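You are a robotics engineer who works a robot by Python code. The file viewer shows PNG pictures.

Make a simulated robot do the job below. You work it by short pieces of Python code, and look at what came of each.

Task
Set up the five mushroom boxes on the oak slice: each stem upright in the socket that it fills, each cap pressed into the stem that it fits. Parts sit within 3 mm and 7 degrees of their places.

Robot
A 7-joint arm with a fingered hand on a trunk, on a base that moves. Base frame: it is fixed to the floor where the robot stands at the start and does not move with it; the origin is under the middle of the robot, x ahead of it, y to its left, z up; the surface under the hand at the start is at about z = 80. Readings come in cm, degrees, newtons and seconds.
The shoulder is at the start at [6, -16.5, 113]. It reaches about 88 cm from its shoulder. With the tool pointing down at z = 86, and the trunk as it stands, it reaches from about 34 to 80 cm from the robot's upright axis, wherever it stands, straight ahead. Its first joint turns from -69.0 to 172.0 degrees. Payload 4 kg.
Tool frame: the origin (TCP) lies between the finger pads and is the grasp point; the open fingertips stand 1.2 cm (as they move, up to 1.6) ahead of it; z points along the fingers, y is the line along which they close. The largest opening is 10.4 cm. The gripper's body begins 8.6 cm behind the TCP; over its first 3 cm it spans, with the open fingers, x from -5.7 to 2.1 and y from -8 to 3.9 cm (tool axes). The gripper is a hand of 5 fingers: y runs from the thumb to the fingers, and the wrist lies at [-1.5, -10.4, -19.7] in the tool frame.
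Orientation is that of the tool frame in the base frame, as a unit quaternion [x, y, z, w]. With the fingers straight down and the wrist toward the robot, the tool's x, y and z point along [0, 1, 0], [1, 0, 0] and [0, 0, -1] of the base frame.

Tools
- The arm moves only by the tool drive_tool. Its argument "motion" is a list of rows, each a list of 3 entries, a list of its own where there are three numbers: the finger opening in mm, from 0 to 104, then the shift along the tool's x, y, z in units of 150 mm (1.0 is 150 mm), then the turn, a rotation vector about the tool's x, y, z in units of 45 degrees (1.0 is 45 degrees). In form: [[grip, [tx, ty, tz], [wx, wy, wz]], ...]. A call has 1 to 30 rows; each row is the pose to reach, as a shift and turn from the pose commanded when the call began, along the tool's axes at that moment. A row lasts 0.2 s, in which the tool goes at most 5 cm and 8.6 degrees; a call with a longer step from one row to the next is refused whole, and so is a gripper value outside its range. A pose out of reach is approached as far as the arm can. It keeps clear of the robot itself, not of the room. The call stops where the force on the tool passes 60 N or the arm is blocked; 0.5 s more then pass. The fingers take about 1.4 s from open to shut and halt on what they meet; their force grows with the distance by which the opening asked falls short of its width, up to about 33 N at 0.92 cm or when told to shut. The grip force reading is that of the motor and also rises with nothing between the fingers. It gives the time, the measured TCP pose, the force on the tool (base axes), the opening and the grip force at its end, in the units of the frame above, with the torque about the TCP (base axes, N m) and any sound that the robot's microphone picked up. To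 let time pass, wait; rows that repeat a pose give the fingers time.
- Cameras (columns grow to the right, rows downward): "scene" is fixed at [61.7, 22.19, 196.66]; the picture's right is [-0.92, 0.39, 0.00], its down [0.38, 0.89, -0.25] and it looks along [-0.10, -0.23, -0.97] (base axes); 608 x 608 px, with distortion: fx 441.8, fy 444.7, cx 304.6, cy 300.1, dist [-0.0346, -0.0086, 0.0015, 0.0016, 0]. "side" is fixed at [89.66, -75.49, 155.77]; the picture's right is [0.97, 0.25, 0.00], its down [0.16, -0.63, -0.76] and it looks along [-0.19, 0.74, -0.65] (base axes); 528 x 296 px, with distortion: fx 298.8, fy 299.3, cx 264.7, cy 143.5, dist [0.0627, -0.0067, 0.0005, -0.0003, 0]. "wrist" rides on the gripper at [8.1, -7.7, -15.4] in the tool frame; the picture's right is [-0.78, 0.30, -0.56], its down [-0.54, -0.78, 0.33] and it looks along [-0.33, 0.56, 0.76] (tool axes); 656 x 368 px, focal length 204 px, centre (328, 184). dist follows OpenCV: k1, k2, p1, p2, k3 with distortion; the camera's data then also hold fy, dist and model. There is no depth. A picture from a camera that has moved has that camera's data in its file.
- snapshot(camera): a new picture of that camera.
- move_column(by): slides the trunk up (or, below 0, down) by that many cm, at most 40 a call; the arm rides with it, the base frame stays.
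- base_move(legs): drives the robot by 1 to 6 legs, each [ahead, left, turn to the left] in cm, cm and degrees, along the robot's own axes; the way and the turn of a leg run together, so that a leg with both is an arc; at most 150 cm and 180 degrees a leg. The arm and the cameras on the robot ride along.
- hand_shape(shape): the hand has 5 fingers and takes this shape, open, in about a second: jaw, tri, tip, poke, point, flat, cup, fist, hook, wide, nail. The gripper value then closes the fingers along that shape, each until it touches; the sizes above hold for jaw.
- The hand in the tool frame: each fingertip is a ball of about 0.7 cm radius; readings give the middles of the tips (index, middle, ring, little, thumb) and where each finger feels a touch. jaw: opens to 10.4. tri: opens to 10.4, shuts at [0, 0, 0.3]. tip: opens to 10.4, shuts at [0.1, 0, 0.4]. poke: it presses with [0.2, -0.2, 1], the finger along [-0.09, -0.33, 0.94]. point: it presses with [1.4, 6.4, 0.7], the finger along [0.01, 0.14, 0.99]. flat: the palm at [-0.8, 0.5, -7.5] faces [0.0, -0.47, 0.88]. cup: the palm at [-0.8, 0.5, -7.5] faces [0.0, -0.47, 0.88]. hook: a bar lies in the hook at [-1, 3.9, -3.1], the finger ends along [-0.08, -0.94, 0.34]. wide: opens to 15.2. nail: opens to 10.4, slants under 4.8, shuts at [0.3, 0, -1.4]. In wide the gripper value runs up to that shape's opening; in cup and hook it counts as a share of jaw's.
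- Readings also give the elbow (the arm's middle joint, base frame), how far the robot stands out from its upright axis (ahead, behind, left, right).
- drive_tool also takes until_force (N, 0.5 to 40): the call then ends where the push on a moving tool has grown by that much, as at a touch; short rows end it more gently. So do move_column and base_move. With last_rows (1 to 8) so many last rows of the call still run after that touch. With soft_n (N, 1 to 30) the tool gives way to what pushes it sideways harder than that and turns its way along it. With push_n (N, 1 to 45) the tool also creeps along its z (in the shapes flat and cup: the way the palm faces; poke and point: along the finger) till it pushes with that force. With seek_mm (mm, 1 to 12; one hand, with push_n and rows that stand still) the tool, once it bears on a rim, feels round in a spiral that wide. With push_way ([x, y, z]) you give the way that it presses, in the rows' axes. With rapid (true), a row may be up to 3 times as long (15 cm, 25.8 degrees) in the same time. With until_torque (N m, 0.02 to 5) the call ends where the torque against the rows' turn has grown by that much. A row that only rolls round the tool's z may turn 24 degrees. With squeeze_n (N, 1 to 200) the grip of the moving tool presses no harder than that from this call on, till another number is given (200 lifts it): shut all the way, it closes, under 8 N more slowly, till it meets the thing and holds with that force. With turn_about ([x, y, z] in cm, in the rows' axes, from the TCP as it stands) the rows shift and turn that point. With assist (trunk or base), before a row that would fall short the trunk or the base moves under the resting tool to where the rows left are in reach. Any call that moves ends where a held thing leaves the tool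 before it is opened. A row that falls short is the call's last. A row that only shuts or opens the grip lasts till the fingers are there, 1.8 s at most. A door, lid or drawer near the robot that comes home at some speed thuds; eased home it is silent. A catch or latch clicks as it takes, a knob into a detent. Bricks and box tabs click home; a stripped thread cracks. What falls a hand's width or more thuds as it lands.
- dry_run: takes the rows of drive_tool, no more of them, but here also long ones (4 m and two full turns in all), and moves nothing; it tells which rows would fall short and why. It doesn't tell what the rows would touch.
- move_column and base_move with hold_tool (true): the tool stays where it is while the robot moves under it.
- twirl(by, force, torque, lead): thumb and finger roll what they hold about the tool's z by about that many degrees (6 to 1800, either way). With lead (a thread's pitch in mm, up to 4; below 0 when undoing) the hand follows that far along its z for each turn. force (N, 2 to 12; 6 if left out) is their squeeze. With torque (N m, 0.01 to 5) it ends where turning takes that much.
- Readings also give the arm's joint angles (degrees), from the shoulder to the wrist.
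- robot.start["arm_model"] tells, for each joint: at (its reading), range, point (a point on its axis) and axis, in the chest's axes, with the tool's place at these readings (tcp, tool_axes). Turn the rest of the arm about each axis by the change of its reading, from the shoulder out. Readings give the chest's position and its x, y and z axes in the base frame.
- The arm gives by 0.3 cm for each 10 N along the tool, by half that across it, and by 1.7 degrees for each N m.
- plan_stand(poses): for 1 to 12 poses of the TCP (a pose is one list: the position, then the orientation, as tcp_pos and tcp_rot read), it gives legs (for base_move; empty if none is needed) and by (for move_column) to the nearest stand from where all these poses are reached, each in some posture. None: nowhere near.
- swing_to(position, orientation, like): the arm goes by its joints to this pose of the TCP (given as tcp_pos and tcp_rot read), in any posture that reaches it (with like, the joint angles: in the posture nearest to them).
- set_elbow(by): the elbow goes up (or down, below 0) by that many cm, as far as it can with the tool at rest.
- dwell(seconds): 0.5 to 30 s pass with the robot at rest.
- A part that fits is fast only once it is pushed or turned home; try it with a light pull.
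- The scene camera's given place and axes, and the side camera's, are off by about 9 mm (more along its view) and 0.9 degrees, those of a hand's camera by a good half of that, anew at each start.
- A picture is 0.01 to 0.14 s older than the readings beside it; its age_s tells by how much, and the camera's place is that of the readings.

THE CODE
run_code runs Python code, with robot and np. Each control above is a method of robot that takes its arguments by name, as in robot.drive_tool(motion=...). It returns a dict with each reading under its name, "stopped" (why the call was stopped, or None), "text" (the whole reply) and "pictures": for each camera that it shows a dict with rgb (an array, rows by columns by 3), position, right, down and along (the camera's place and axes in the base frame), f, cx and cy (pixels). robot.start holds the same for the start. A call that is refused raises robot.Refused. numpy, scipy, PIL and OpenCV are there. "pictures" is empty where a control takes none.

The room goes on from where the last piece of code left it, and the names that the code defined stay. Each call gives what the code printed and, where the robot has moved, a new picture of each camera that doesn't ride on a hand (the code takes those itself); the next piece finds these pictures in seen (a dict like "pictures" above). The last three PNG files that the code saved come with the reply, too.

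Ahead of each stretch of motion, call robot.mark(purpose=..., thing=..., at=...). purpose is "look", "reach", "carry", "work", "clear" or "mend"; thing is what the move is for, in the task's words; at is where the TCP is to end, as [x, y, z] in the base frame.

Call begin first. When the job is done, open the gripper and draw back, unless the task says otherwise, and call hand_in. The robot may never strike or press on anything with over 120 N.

Request:
begin()

```text
The code runs in /workdir/runs/start0.
time_s: 0.0
tcp_pos: [48.27, -20.2, 114.39]
tcp_rot: [0.706, 0.708, 0.0, 0.0]
ft_force: [0.2, 0.5, 0.7]
moment: [0.02, 0.0, 0.0]
gripper_width: 10.35
grasp_force: 0.1
shape: jaw
fingertips: [[0.59, 5.74, 0.32], [-1.07, 5.84, 0.44], [-2.81, 5.91, 0.03], [-4.3, 5.71, -1.97], [-0.01, -5.88, 0.18]]
joint angles: [84.8, 52.8, -40.5, 116.4, -106.9, 111.9, -130.6]
elbow: [27.68, -42.89, 112.67]
trunk travel left (down, up): [-62.5, 28.5]
robot x, y, heading: [0.1, 0.06, -0.1]
stands out: [55.8, 24.0, 24.0, 51.2]
chest position: [0.21, -0.41, 113.11]
chest axes: [[1.0, 0.0, -0.0023], [0.0, 1.0, 0.003], [0.0023, -0.003, 1.0]]
at 0 s; pictures: scene, side
```

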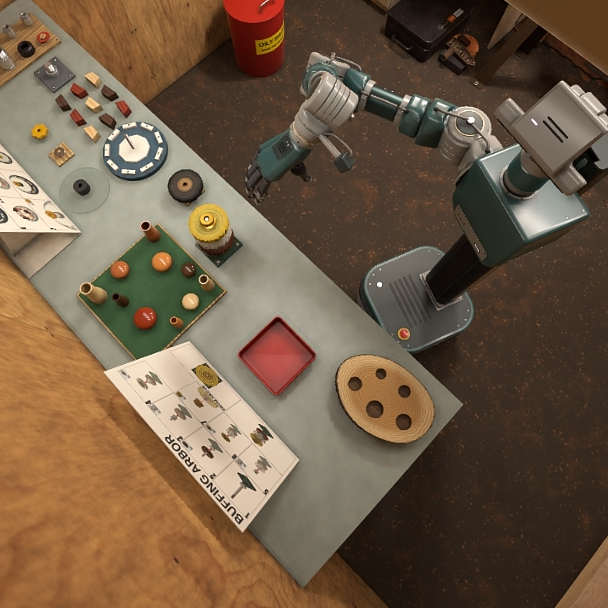

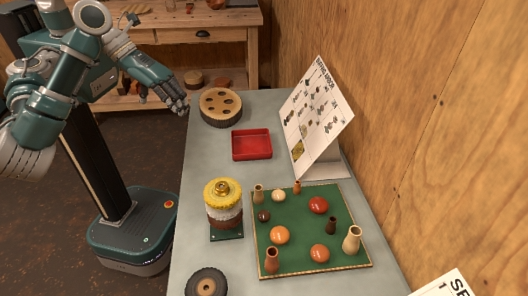

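```python
import numpy as np, cv2
from PIL import Image
print(robot.start.keys())
for k,v in robot.start['pictures'].items():
    print(k,{a:(b if a!='rgb' else b.shape) for a,b in v.items()})
print(robot.start['arm_model'])
P=robot.start['pictures']
def crop(img,x0,y0,x1,y1,s,name):
    c=cv2.resize(np.ascontiguousarray(img[y0:y1,x0:x1]),None,fx=s,fy=s,interpolation=cv2.INTER_CUBIC)
    Image.fromarray(c).save(name)
crop(P['scene']['rgb'],70,210,240,370,6,'a.png')
crop(P['scene']['rgb'],325,340,445,455,8,'b.png')
crop(P['side']['rgb'],235,170,385,290,7,'c.png')
```

```text
dict_keys(['stopped', 'text', 'time_s', 'tcp_pos', 'tcp_rot', 'ft_force', 'moment', 'gripper_width', 'grasp_force', 'shape', 'fingertips', 'joint angles', 'elbow', 'trunk travel left (down, up)', 'robot x, y, heading', 'stands out', 'chest position', 'chest axes', 'pictures', 'arm_model'])
scene {'position': array([ 61.7 ,  22.19, 196.66]), 'right': array([-0.9202,  0.3914,  0.    ]), 'down': array([ 0.3791,  0.8913, -0.2487]), 'along': array([-0.0974, -0.2289, -0.9686]), 'f': 441.8, 'cx': 304.6, 'cy': 300.1, 'fy': 444.7, 'dist': array([-0.0346, -0.0086,  0.0015,  0.0016,  0.    ]), 'model': 'radial', 'age_s': 0.036, 'rgb': (608, 608, 3)}
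wrist {'position': array([ 40.47, -12.11, 129.77]), 'right': array([ 0.2973, -0.7759,  0.5564]), 'down': array([-0.7761, -0.5358, -0.3325]), 'along': array([ 0.5562, -0.333 , -0.7614]), 'f': 204.1, 'cx': 328.0, 'cy': 184.0, 'age_s': 0.032, 'rgb': (368, 656, 3)}
side {'position': array([ 89.66, -75.49, 155.77]), 'right': array([0.9676, 0.2524, 0.    ]), 'down': array([ 0.1639, -0.6282, -0.7606]), 'along': array([-0.192 ,  0.736 , -0.6493]), 'f': 298.8, 'cx': 264.7, 'cy': 143.5, 'fy': 299.3, 'dist': array([ 0.0627, -0.0067,  0.0005, -0.0003,  0.    ]), 'model': 'radial', 'age_s': 0.047, 'rgb': (296, 528, 3)}
{'at': [84.78, 52.76, -40.53, 116.4, -106.94, 111.94, -130.57], 'range': [[-66.0, 170.0], [-23.0, 147.0], [-147.0, 147.0], [2.0, 144.0], [-164.0, 164.0], [-115.0, 115.0], [-172.0, 172.0]], 'point': [[5.74, -9.16, 0.03], [5.74, -16.16, 0.05], [11.89, -24.29, -0.47], [27.4, -42.45, -0.27], [31.6, -36.27, 7.01], [37.13, -20.86, 21.35], [40.46, -20.88, 16.96]], 'axis': [[0.0, -1.0, 0.003], [-0.0888, -0.003, -0.996], [0.6027, -0.7963, -0.0514], [-0.545, -0.4578, 0.7024], [0.2541, 0.7081, 0.6588], [-0.6055, 0.6476, -0.4626], [0.6046, -0.0037, -0.7965]], 'slides': [False, False, False, False, False, False, False], 'tcp': [47.64, -19.46, 1.65], 'tool_axes': [[-0.0007, 1.0, -0.0052], [1.0, 0.0007, 0.0035], [0.0036, -0.0052, -1.0]]}
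at 0 s; pictures: a.png, b.png, c.png
```

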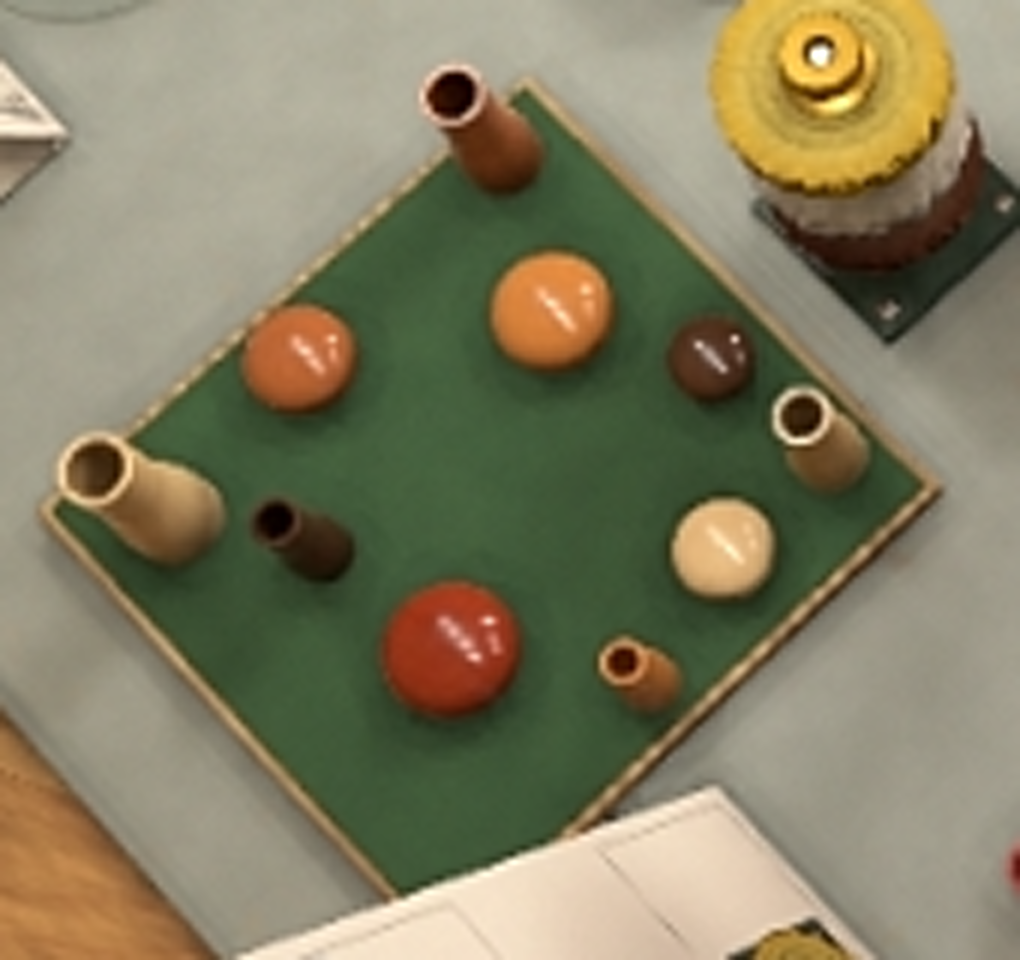

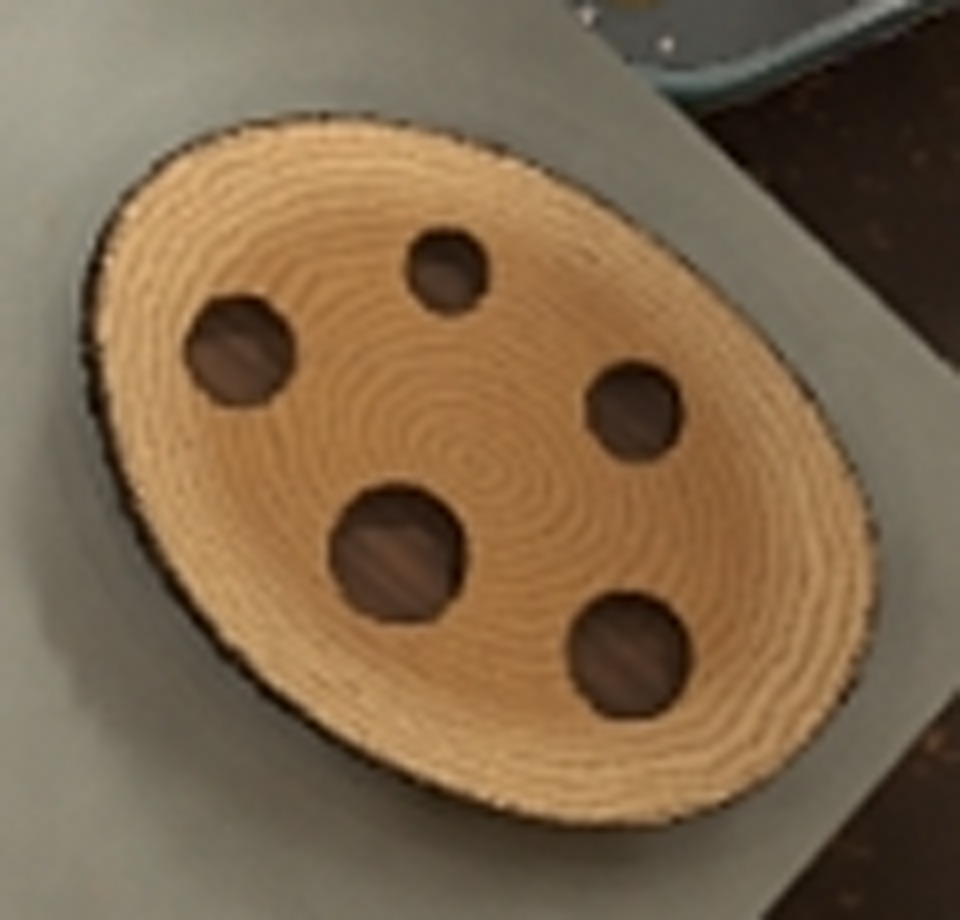

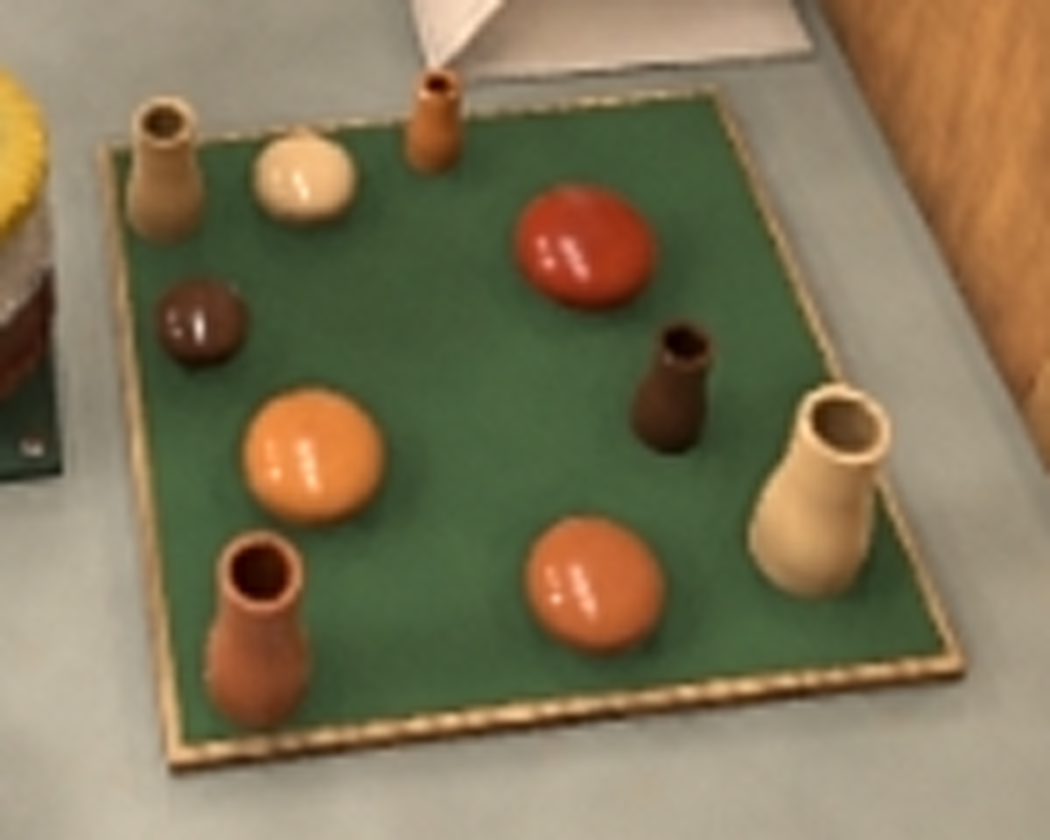

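```python
crop(P['wrist']['rgb'],0,0,656,368,2,'a.png')
crop(P['scene']['rgb'],0,0,608,608,2,'b.png')
crop(P['side']['rgb'],0,0,528,296,3,'c.png')
```

```text
at 0 s; pictures: a.png, b.png, c.png
```

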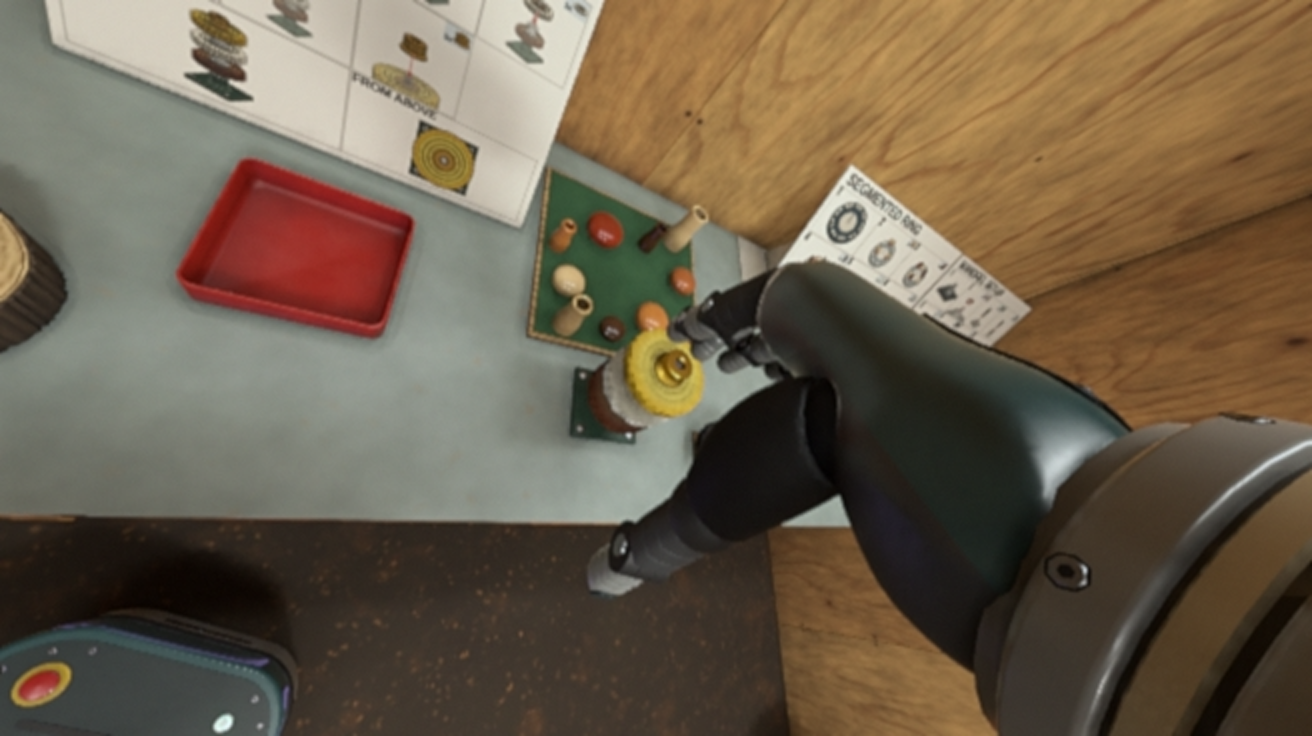

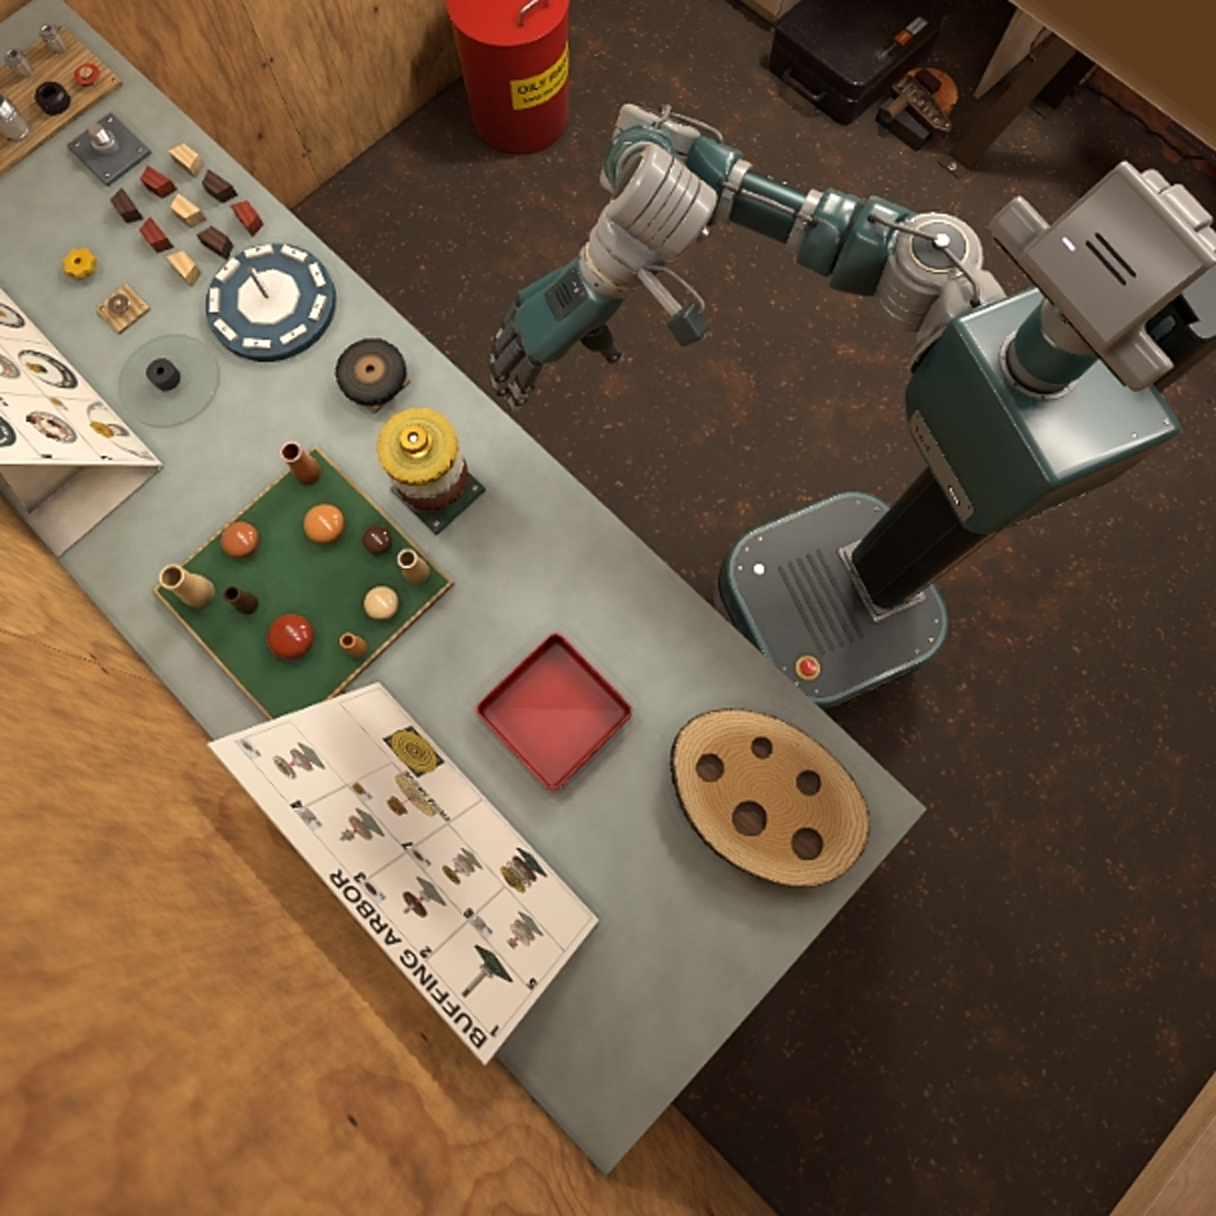

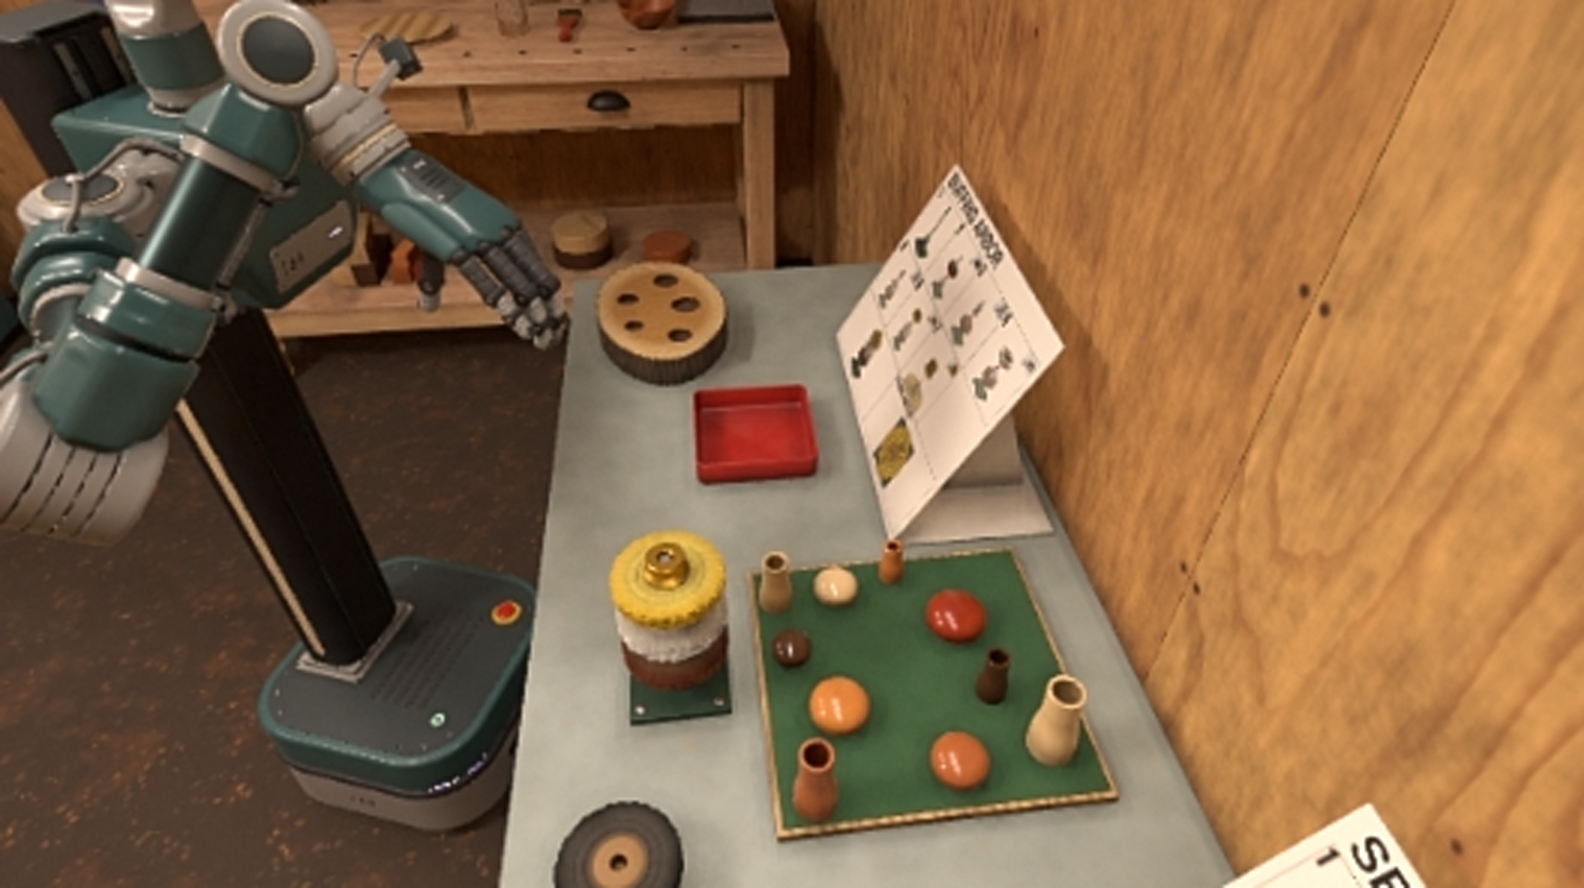

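```python
from scipy.spatial.transform import Rotation as Rot
from scipy.optimize import least_squares
np.set_printoptions(precision=2,suppress=True,linewidth=160)
def cam_of(p):
    R=np.array([p['right'],p['down'],p['along']],float)
    u,s,vt=np.linalg.svd(R); R=u@vt
    return dict(R=R,t=np.array(p['position'],float),fx=p['f'],fy=p.get('fy',p['f']),cx=p['cx'],cy=p['cy'],dist=np.array(p.get('dist',[0,0,0,0,0]),float))
def proj(c,X):
    X=np.atleast_2d(X); Y=(X-c['t'])@c['R'].T
    x=Y[:,0]/Y[:,2]; y=Y[:,1]/Y[:,2]; k1,k2,p1,p2,k3=c['dist']; r2=x*x+y*y
    d=1+k1*r2+k2*r2**2+k3*r2**3
    xd=x*d+2*p1*x*y+p2*(r2+2*x*x); yd=y*d+p1*(r2+2*y*y)+2*p2*x*y
    return np.stack([c['fx']*xd+c['cx'],c['fy']*yd+c['cy']],1)
def ray(c,uv):
    uv=np.atleast_2d(np.array(uv,float))
    K=np.array([[c['fx'],0,c['cx']],[0,c['fy'],c['cy']],[0,0,1]])
    n=cv2.undistortPoints(uv.reshape(-1,1,2),K,c['dist']).reshape(-1,2)
    d=np.c_[n,np.ones(len(n))]@c['R']
    return d/np.linalg.norm(d,axis=1,keepdims=True)
def onz(c,uv,z):
    d=ray(c,uv); return c['t']+d*((z-c['t'][2])/d[:,2])[:,None]
def tri(obs):
    A=np.zeros((3,3));b=np.zeros(3)
    for c,uv in obs:
        d=ray(c,uv)[0]; M=np.eye(3)-np.outer(d,d); A+=M; b+=M@c['t']
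    X=np.linalg.solve(A,b)
    return X,[proj(c,X)[0]-np.array(uv) for c,uv in obs]
def uc(u,v,x0,y0,s): return (x0+(u+.5)/s-.5,y0+(v+.5)/s-.5)
C0={k:cam_of(P[k]) for k in P}
sa=lambda u,v:uc(u,v,70,210,6); sb=lambda u,v:uc(u,v,325,340,8); sc=lambda u,v:uc(u,v,235,170,7)
w2=lambda u,v:uc(u,v,0,0,2); s3=lambda u,v:uc(u,v,0,0,3)
pts={'S1':(sa(95,470),sc(843,424),w2(699,214)),'S2':(sa(453,96),sc(261,570),None),'S3':(sa(802,415),sc(164,122),w2(582,303)),
'S4':(sa(275,521),sc(685,342),None),'S5':(sa(623,661),sc(437,84),w2(569,226)),
'Cred':(sa(452,649),sc(585,246),w2(605,229)),'Cor':(sa(551,310),sc(314,455),None),'Cdor':(sa(300,357),sc(595,583),w2(683,280)),'Ccr':(sa(723,548),sc(305,178),w2(569,280)),'Cbr':(sa(711,358),sc(202,322),w2(612,327)),
'T1':(sa(526,80),sc(172,762),None),'T2':(sa(940,488),sc(102,147),w2(528,336)),'T3':(sa(42,512),sc(963,662),None),
'H1':(sb(398,553),s3(684,304),None),'H2':(sb(629,655),s3(666,281),None),'H3':(sb(240,350),s3(679,335),None),'H4':(sb(634,411),s3(627,299),None),'H5':(sb(447,270),s3(634,325),None),
'arb':(sa(820,53),s3(665,558),w2(680,362)),'cardlow':(w2(380,683),s3(891,540),w2(520,226)),'cardtop':(w2(208,743),s3(1063,347),None),'cardtop2':(w2(486,1063),s3(956,164),None),'cardlow2':(w2(599,918),s3(837,335),w2(52,45)),
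'tabc':(w2(925,808),s3(575,283),None)}
for k,v in pts.items():
    o=[(C0[n],uv) for n,uv in zip(['scene','side','wrist'],v) if uv is not None]
    X,r=tri(o); X2,_=tri(o[:2]); print(k,X,X2,np.array(r).ravel())
for uv in [w2(925,808),w2(608,1172),w2(500,400),w2(290,210),w2(60,565)]: print(onz(C0['scene'],uv,80))
```

```text
S1 [100.83 -27.24  90.08] [100.73 -27.68  90.21] [ 0.92  1.56  0.98 -1.12  1.27  1.54]
S2 [ 81.73 -38.18  89.53] [ 81.73 -38.18  89.53] [ 0.11 -0.07  0.14 -0.  ]
S3 [ 72.68 -18.26  88.11] [ 72.69 -18.77  88.32] [ 0.55  2.25  0.05 -0.78  2.36  1.76]
S4 [ 95.15 -23.63  87.52] [ 95.15 -23.63  87.52] [ 0.28 -0.14  0.29 -0.02]
S5 [ 83.47 -11.68  86.6 ] [ 83.47 -12.19  86.69] [ 0.72  1.89  0.25 -0.98  2.05  1.9 ]
Cred [ 90.96 -16.2   83.33] [ 90.91 -16.69  83.38] [ 0.51  1.78  0.41 -1.14  1.63  1.88]
Cor [ 81.89 -29.71  83.69] [ 81.89 -29.71  83.69] [ 0.04 -0.03  0.05 -0.  ]
Cdor [ 93.2  -31.75  83.37] [ 93.1  -32.16  83.62] [ 0.66  1.64  0.72 -0.87  1.36  1.33]
Ccr [ 78.43 -15.73  83.28] [ 78.43 -16.24  83.48] [ 0.62  2.03  0.09 -0.8   2.12  1.61]
Cbr [ 76.02 -24.27  83.23] [ 76.   -24.75  83.52] [ 0.65  1.98  0.33 -0.7   1.96  1.48]
T1 [ 79.59 -41.78  82.13] [ 79.59 -41.78  82.13] [ 0.38 -0.28  0.53 -0.01]
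T2 [ 68.59 -15.11  81.46] [ 68.75 -15.53  81.9 ] [ 1.06  1.85 -0.38 -0.16  2.36  0.39]
T3 [106.56 -30.63  81.89] [106.56 -30.63  81.89] [ 0.67 -0.28  0.76 -0.03]
H1 [45.76 27.79 85.29] [45.76 27.79 85.29] [-0.92  0.85 -0.71 -0.05]
H2 [40.69 33.35 85.13] [40.69 33.35 85.13] [-1.41  1.32 -1.05 -0.1 ]
H3 [47.69 20.34 85.15] [47.69 20.34 85.15] [-0.99  0.91 -0.81 -0.05]
H4 [37.29 26.83 85.37] [37.29 26.83 85.37] [-1.03  1.   -0.83 -0.1 ]
H5 [40.84 20.69 85.43] [40.84 20.69 85.43] [-1.2   1.15 -1.   -0.1 ]
arb [ 66.01 -28.73  98.1 ] [ 65.98 -29.04  98.25] [-0.14  1.88 -0.11 -0.47  1.61  1.48]
cardlow [82.57 -6.19 81.47] [82.56 -6.63 81.44] [-0.15  1.93 -0.34 -0.96  1.81  1.89]
cardtop [ 96.37  -1.48 106.54] [ 96.37  -1.48 106.54] [-0.61  0.28 -0.46  0.09]
cardtop2 [ 81.28  37.37 106.12] [ 81.28  37.37 106.12] [-2.11  1.54 -1.2   0.23]
cardlow2 [67.35 32.07 81.42] [67.58 31.62 81.09] [ 0.04  2.74 -1.33 -1.2   9.28  5.01]
tabc [23.95 35.87 80.73] [23.95 35.87 80.73] [-1.3   1.29 -1.01 -0.16]
[[23.26 35.81 80.  ]]
[[77.37 58.34 80.  ]]
[[ 52.94 -39.14  80.  ]]
[[ 71.48 -82.68  80.  ]]
[[118.94 -40.38  80.  ]]
at 0 s; pictures: none, as the robot has not moved
```

```python
AM=robot.start['arm_model']
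q0=np.array(AM['at']); QR=np.array(AM['range']); JP=np.array(AM['point']); JA=np.array(AM['axis']); JA/=np.linalg.norm(JA,axis=1,keepdims=True)
T0p=np.array(AM['tcp']); T0R=np.array(AM['tool_axes']).T
def rod(a,th):
    K=np.array([[0,-a[2],a[1]],[a[2],0,-a[0]],[-a[1],a[0],0]]); return np.eye(3)+np.sin(th)*K+(1-np.cos(th))*K@K
def fk(q,full=False):
    R=np.eye(3);t=np.zeros(3);ps=[];ax=[]
    for i in range(7):
        ps.append(R@JP[i]+t); ax.append(R@JA[i])
        Ri=rod(JA[i],np.radians(q[i]-q0[i])); t=t+R@(JP[i]-Ri@JP[i]); R=R@Ri
    if full: return R@T0p+t,R@T0R,np.array(ps),np.array(ax)
    return R@T0p+t,R@T0R
def Rdown(yaw):
    a=np.radians(yaw); y=np.array([np.cos(a),np.sin(a),0]); x=np.array([-np.sin(a),np.cos(a),0]); return np.stack([x,y,[0,0,-1.]],1)
def ik(p,R,qi,it=60,mid=0.02):
    q=np.array(qi,float); qm=QR.mean(1); qs=(QR[:,1]-QR[:,0])/2
    for k in range(it):
        pp,RR,ps,ax=fk(q,True)
        e=np.r_[p-pp,20*Rot.from_matrix(R@RR.T).as_rotvec()]
        J=np.r_[np.cross(ax,pp-ps).T,20*ax.T]
        Ji=J.T@np.linalg.inv(J@J.T+1.0*np.eye(6))
        g=-((q-qm)/qs)**5*(mid*10 if k<it-10 else 0)
        dq=Ji@e+(np.eye(7)-Ji@J)@g
        dq*=min(1,0.25/(np.abs(dq).max()+1e-9))
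        q=np.clip(q+np.degrees(dq),QR[:,0],QR[:,1])
    pp,RR=fk(q); return q,np.linalg.norm(p-pp)+20*Rot.from_matrix(R@RR.T).magnitude()
def tochest(p,R,st):
    x,y,h,cz=st; Rz=Rot.from_euler('z',h,degrees=True).as_matrix()
    return Rz.T@(np.array(p)-np.array([x,y,cz]))-np.array([0.1,-0.45,0]),Rz.T@R
e1=onz(C0['scene'],w2(925,808),80)[0]; e2=onz(C0['scene'],w2(290,210),80)[0]
lv=(e1-e2)/np.linalg.norm(e1-e2); nv=np.array([lv[1],-lv[0],0]); D0=nv@e1; TH=np.degrees(np.arctan2(nv[1],nv[0])); print(nv,D0,TH)
def dl(p): return np.array([nv[:2]@np.array(p)[:2]-D0,lv[:2]@np.array(p)[:2]])
def xy(d,l): return (nv*(d+D0)+lv*l)[:2]
OB={}
for k,v in pts.items():
    OB[k]=tri([(C0[n],uv) for n,uv in zip(['scene','side'],v)])[0]; print(k,dl(OB[k]),OB[k][2].round(1))
print('card2 low',dl(onz(C0['scene'],w2(160,466),81)[0]),'wall',dl(onz(C0['scene'],w2(60,565),80)[0]))
def quat(R): return list(Rot.from_matrix(R).as_quat())
poses=[list(OB[k]+[0,0,-1])+quat(Rdown(y)) for k,y in [('S1',0),('S2',0),('S3',0),('S4',0),('Cdor',0),('H1',70),('H2',70),('H3',70),('H4',70),('H5',70)]]
print(robot.plan_stand(poses=[[float(a) for a in p] for p in poses]))
crop(P['scene']['rgb'],340,230,490,370,7,'a.png')
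crop(P['scene']['rgb'],230,100,370,220,8,'b.png')
crop(P['side']['rgb'],90,10,200,130,8,'c.png')
```

```text
[0.93 0.38 0.  ] 35.037989721826364 22.147258384494755
S1 [ 47.82 -63.61] 90.2
S2 [ 26.27 -66.17] 89.5
S3 [ 25.22 -44.79] 88.3
S4 [ 44.19 -57.76] 87.5
S5 [ 37.68 -42.75] 86.7
Cred [ 42.87 -49.73] 83.4
Cor [ 29.61 -58.39] 83.7
Cdor [ 39.06 -64.89] 83.6
Ccr [ 31.49 -44.61] 83.5
Cbr [ 26.03 -51.57] 83.5
T1 [ 22.93 -68.7 ] 82.1
T2 [ 22.78 -40.3 ] 81.9
T3 [ 52.11 -68.54] 81.9
H1 [17.82  8.48] 85.3
H2 [15.22 15.55] 85.1
H3 [16.8   0.87] 85.2
H4 [ 9.61 10.79] 85.4
H5 [10.59  3.77] 85.4
arb [ 15.12 -51.77] 98.3
cardlow [ 38.94 -37.27] 81.4
cardtop [ 53.66 -37.71] 106.5
cardtop2 [54.33  3.97] 106.1
cardlow2 [39.48  3.81] 81.1
tabc [ 0.67 24.2 ] 80.7
card2 low [ 40.61 -83.07] wall [ 59.91 -82.24]
{'stopped': None, 'text': 'legs: [[30.0, -7.5, 0.0], [0.0, 0.0, 15.0]]\nby: 10.0', 'legs': [[30.0, -7.5, 0.0], [0.0, 0.0, 15.0]], 'by': 10.0, 'pictures': {}}
at 0 s; pictures: scene, side, a.png, b.png, c.png
```

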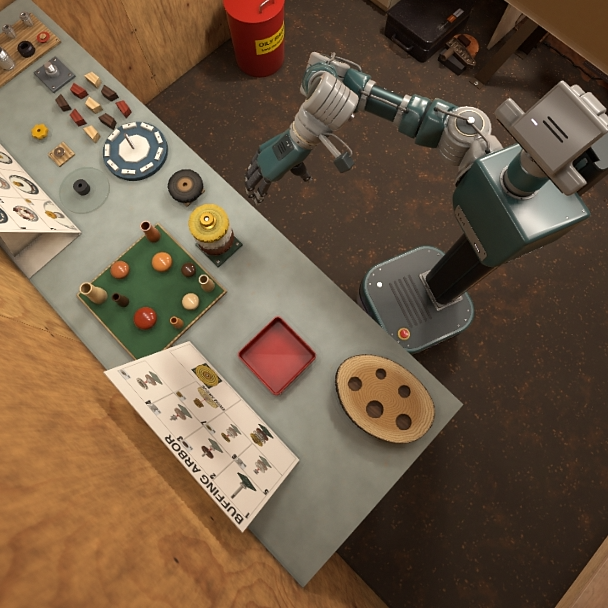

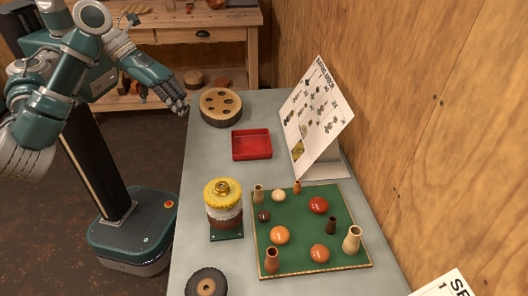

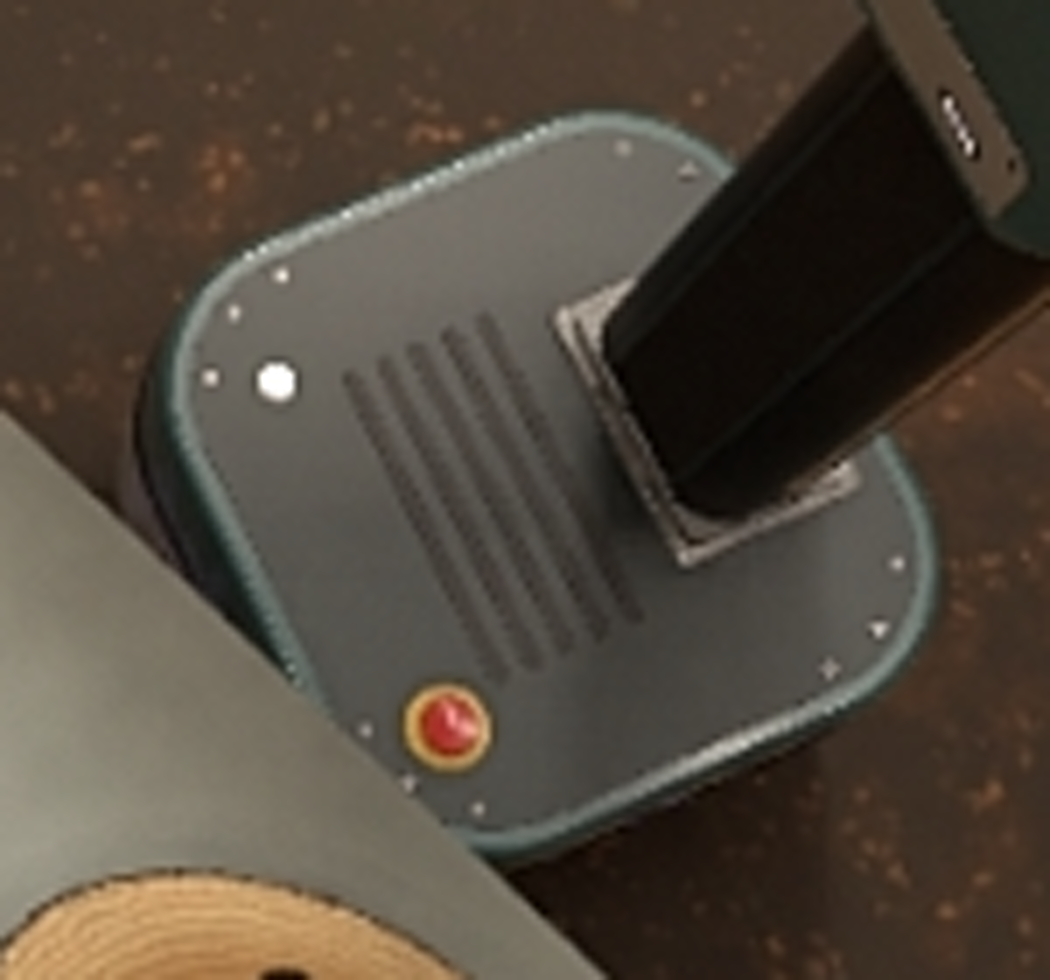

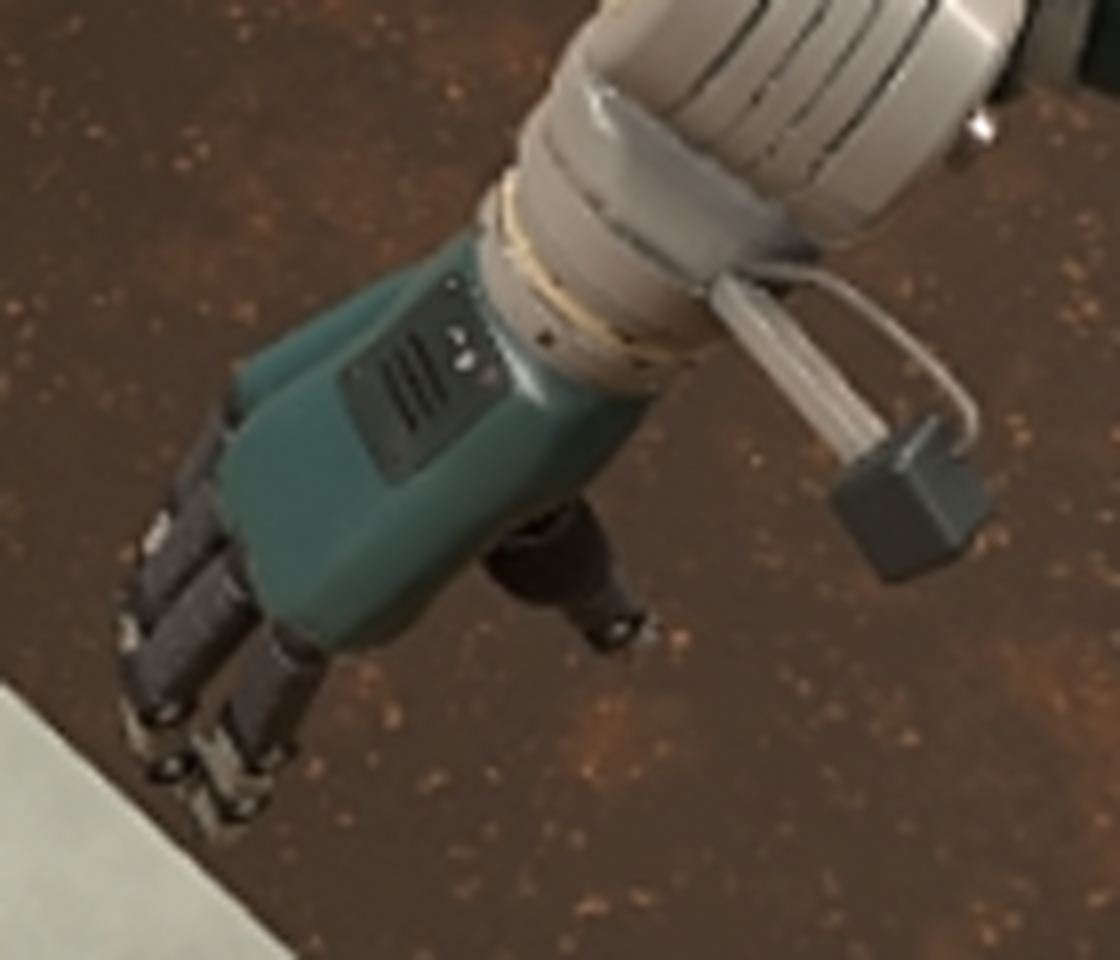

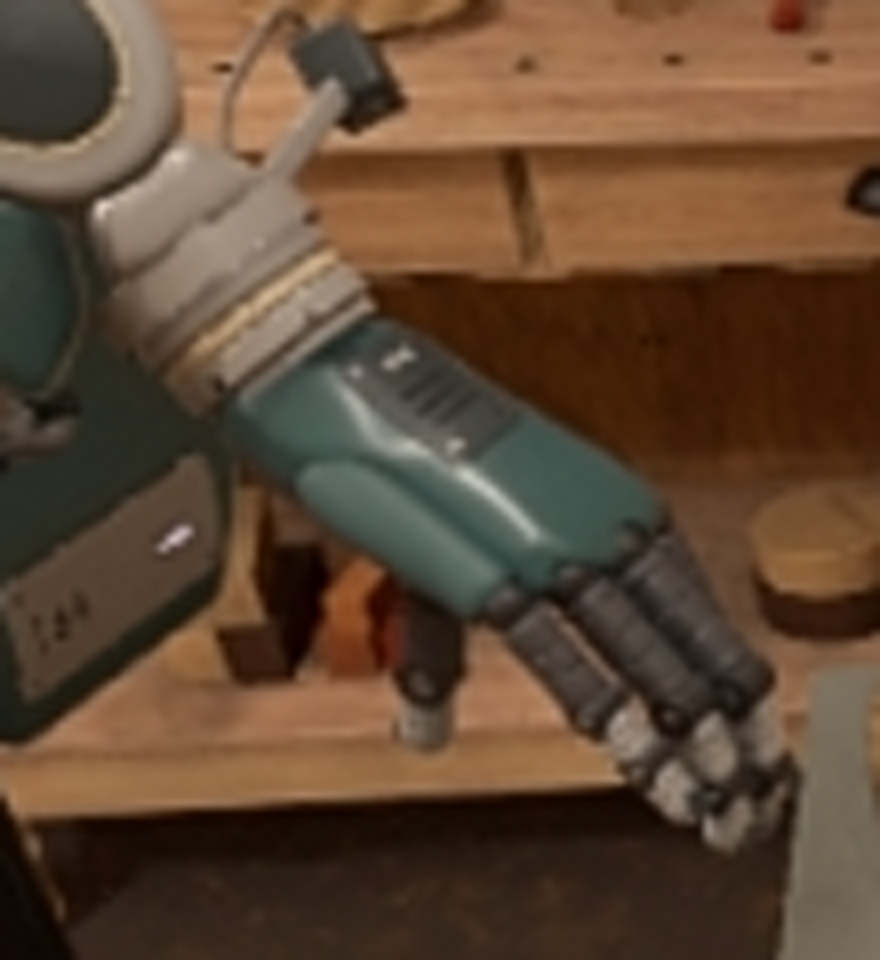

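```python
import time
tg={'S1':(OB['S1'],88.5),'S2':(OB['S2'],88),'S4':(OB['S4'],86),'S5':(OB['S5'],85),'Cdor':(OB['Cdor'],82.8),'Cred':(OB['Cred'],82.8),'Cbr':(OB['Cbr'],82.8),'H1':(OB['H1'],92),'H2':(OB['H2'],92),'H3':(OB['H3'],90),'H5':(OB['H5'],88)}
qseed=np.array([60,30,-40,70,-60,50,-100.])
def feas(st,keys=tg,yaws=range(-60,160,15)):
    out={}
    for k in keys:
        p,z=tg[k]; ok=[]; q=qseed
        for y in yaws:
            pc,Rc=tochest([p[0],p[1],z],Rdown(y),st)
            w=pc+Rc@np.array([-1.4,-10.5,-19.7])
            if np.linalg.norm(w-JP[1])>66.5: continue
            qq,e=ik(pc,Rc,q,it=30)
            if e<0.1: ok.append(y); q=qq
        out[k]=(min(ok),max(ok),len(ok)) if ok else None
    return out
for qe in [2,10,20,30,40]:
    q=q0.copy(); q[3]=qe; _,_,ps,_=fk(q,True); print(qe,np.linalg.norm(ps[5]-ps[1]))
t=time.time()
for d,l,h,cz in [(-27,-25,22,113),(-30,-28,52,113),(-30,-32,67,113),(-30,-25,52,113),(-27,-30,52,113),(-27,-38,112,113)]:
    st=(*xy(d,l),h,cz); print((d,l,h,cz),np.round(st,1),feas(st))
print(time.time()-t)
```

```text
2 66.06934532011833
10 66.1074860772083
20 65.70279529816823
30 64.79853645004046
40 63.40161154231915
(-27, -25, 22, 113) [ 16.9 -20.1  22.  113. ] {'S1': (-45, 15, 5), 'S2': (-60, 30, 7), 'S4': (-60, 15, 6), 'S5': (-60, 45, 8), 'Cdor': (-60, 15, 6), 'Cred': (-60, 30, 7), 'Cbr': (-60, 45, 8), 'H1': (45, 90, 4), 'H2': None, 'H3': (0, 90, 7), 'H5': (30, 105, 6)}
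(-30, -28, 52, 113) [ 15.2 -24.   52.  113. ] {'S1': (-60, 15, 6), 'S2': (-60, 150, 15), 'S4': (-60, 30, 7), 'S5': (-60, 45, 8), 'Cdor': (-60, 15, 6), 'Cred': (-60, 30, 7), 'Cbr': (-60, 150, 15), 'H1': (-45, 105, 11), 'H2': (0, 105, 8), 'H3': (-60, 105, 12), 'H5': (-60, 105, 12)}
(-30, -32, 67, 113) [ 16.7 -27.7  67.  113. ] {'S1': (-60, 15, 6), 'S2': (-60, 150, 15), 'S4': (-60, 30, 7), 'S5': (-60, 45, 8), 'Cdor': (-60, 90, 11), 'Cred': (-60, 30, 7), 'Cbr': (-60, 150, 15), 'H1': (-45, 105, 11), 'H2': (-30, 105, 10), 'H3': (-60, 105, 12), 'H5': (-60, 120, 13)}
(-30, -25, 52, 113) [ 14.1 -21.3  52.  113. ] {'S1': (-60, 15, 6), 'S2': (-60, 150, 15), 'S4': (-60, 15, 6), 'S5': (-60, 45, 8), 'Cdor': (-60, 15, 6), 'Cred': (-60, 30, 7), 'Cbr': (-60, 150, 15), 'H1': (-45, 105, 11), 'H2': (-30, 105, 10), 'H3': (-60, 105, 12), 'H5': (-60, 105, 12)}
(-27, -30, 52, 113) [ 18.8 -24.8  52.  113. ] {'S1': (-60, 15, 6), 'S2': (-60, 150, 15), 'S4': (-60, 30, 7), 'S5': (-60, 45, 8), 'Cdor': (-60, 30, 7), 'Cred': (-60, 45, 8), 'Cbr': (-60, 150, 15), 'H1': (-45, 105, 11), 'H2': (0, 105, 8), 'H3': (-60, 105, 12), 'H5': (-60, 120, 13)}
(-27, -38, 112, 113) [ 21.8 -32.2 112.  113. ] {'S1': (-60, 0, 5), 'S2': None, 'S4': (-60, 90, 11), 'S5': (-60, 150, 13), 'Cdor': (-60, 15, 5), 'Cred': (-60, 135, 14), 'Cbr': (-60, 150, 7), 'H1': (-15, 105, 9), 'H2': (-30, 105, 10), 'H3': (15, 105, 7), 'H5': (-60, 120, 13)}
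6.964390277862549
at 0 s; pictures: none, as the robot has not moved
```

```python
LOG=[]
def snap(tag,r=None):
    s=robot.snapshot(camera='wrist'); p=s['pictures']['wrist']
    LOG.append(dict(tag=tag,p=p,r=r if r is not None else s,s=s)); return p
LOG.append(dict(tag='start',p=P['wrist'],r=robot.start,s=robot.start))
robot.mark(purpose='reach',thing='smallest stem',at=[83.5,-12.0,85.5])
r=robot.hand_shape(shape='tri'); print(r['text'])
p=snap('tri',r); print(LOG[-1]['s']['text'], LOG[-1]['s'].keys())
crop(p['rgb'],0,0,656,368,2,'a.png')
s=robot.snapshot(camera='side')['pictures']['side']; crop(s['rgb'],90,10,200,130,8,'c.png')
s=robot.snapshot(camera='scene')['pictures']['scene']; crop(s['rgb'],230,100,370,220,8,'b.png')
```

```text
time_s: 0.9
tcp_pos: [48.24, -20.15, 114.43]
tcp_rot: [0.706, 0.708, 0.0, 0.0]
ft_force: [-0.5, -0.3, 0.1]
moment: [0.0, 0.01, 0.01]
gripper_width: 10.21
grasp_force: 0.0
shape: tri
fingertips: [[0.91, 5.77, 0.33], [-0.89, 5.94, 0.36], [-2.53, -0.67, -5.04], [-3.56, -0.92, -5.55], [-0.01, -5.88, 0.18]]
joint angles: [84.9, 52.7, -40.5, 116.4, -106.9, 112.0, -130.5]
elbow: [28.14, -42.72, 112.62]
trunk travel left (down, up): [-62.5, 28.5]
robot x, y, heading: [0.1, 0.06, -0.1]
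stands out: [55.7, 24.0, 24.0, 51.1]
chest position: [0.2, -0.41, 113.11]
chest axes: [[1.0, 0.0, -0.0022], [0.0, 1.0, 0.003], [0.0022, -0.003, 1.0]]
taken dict_keys(['stopped', 'text', 'taken', 'pictures'])
at 1 s; pictures: scene, side, a.png, c.png, b.png
```

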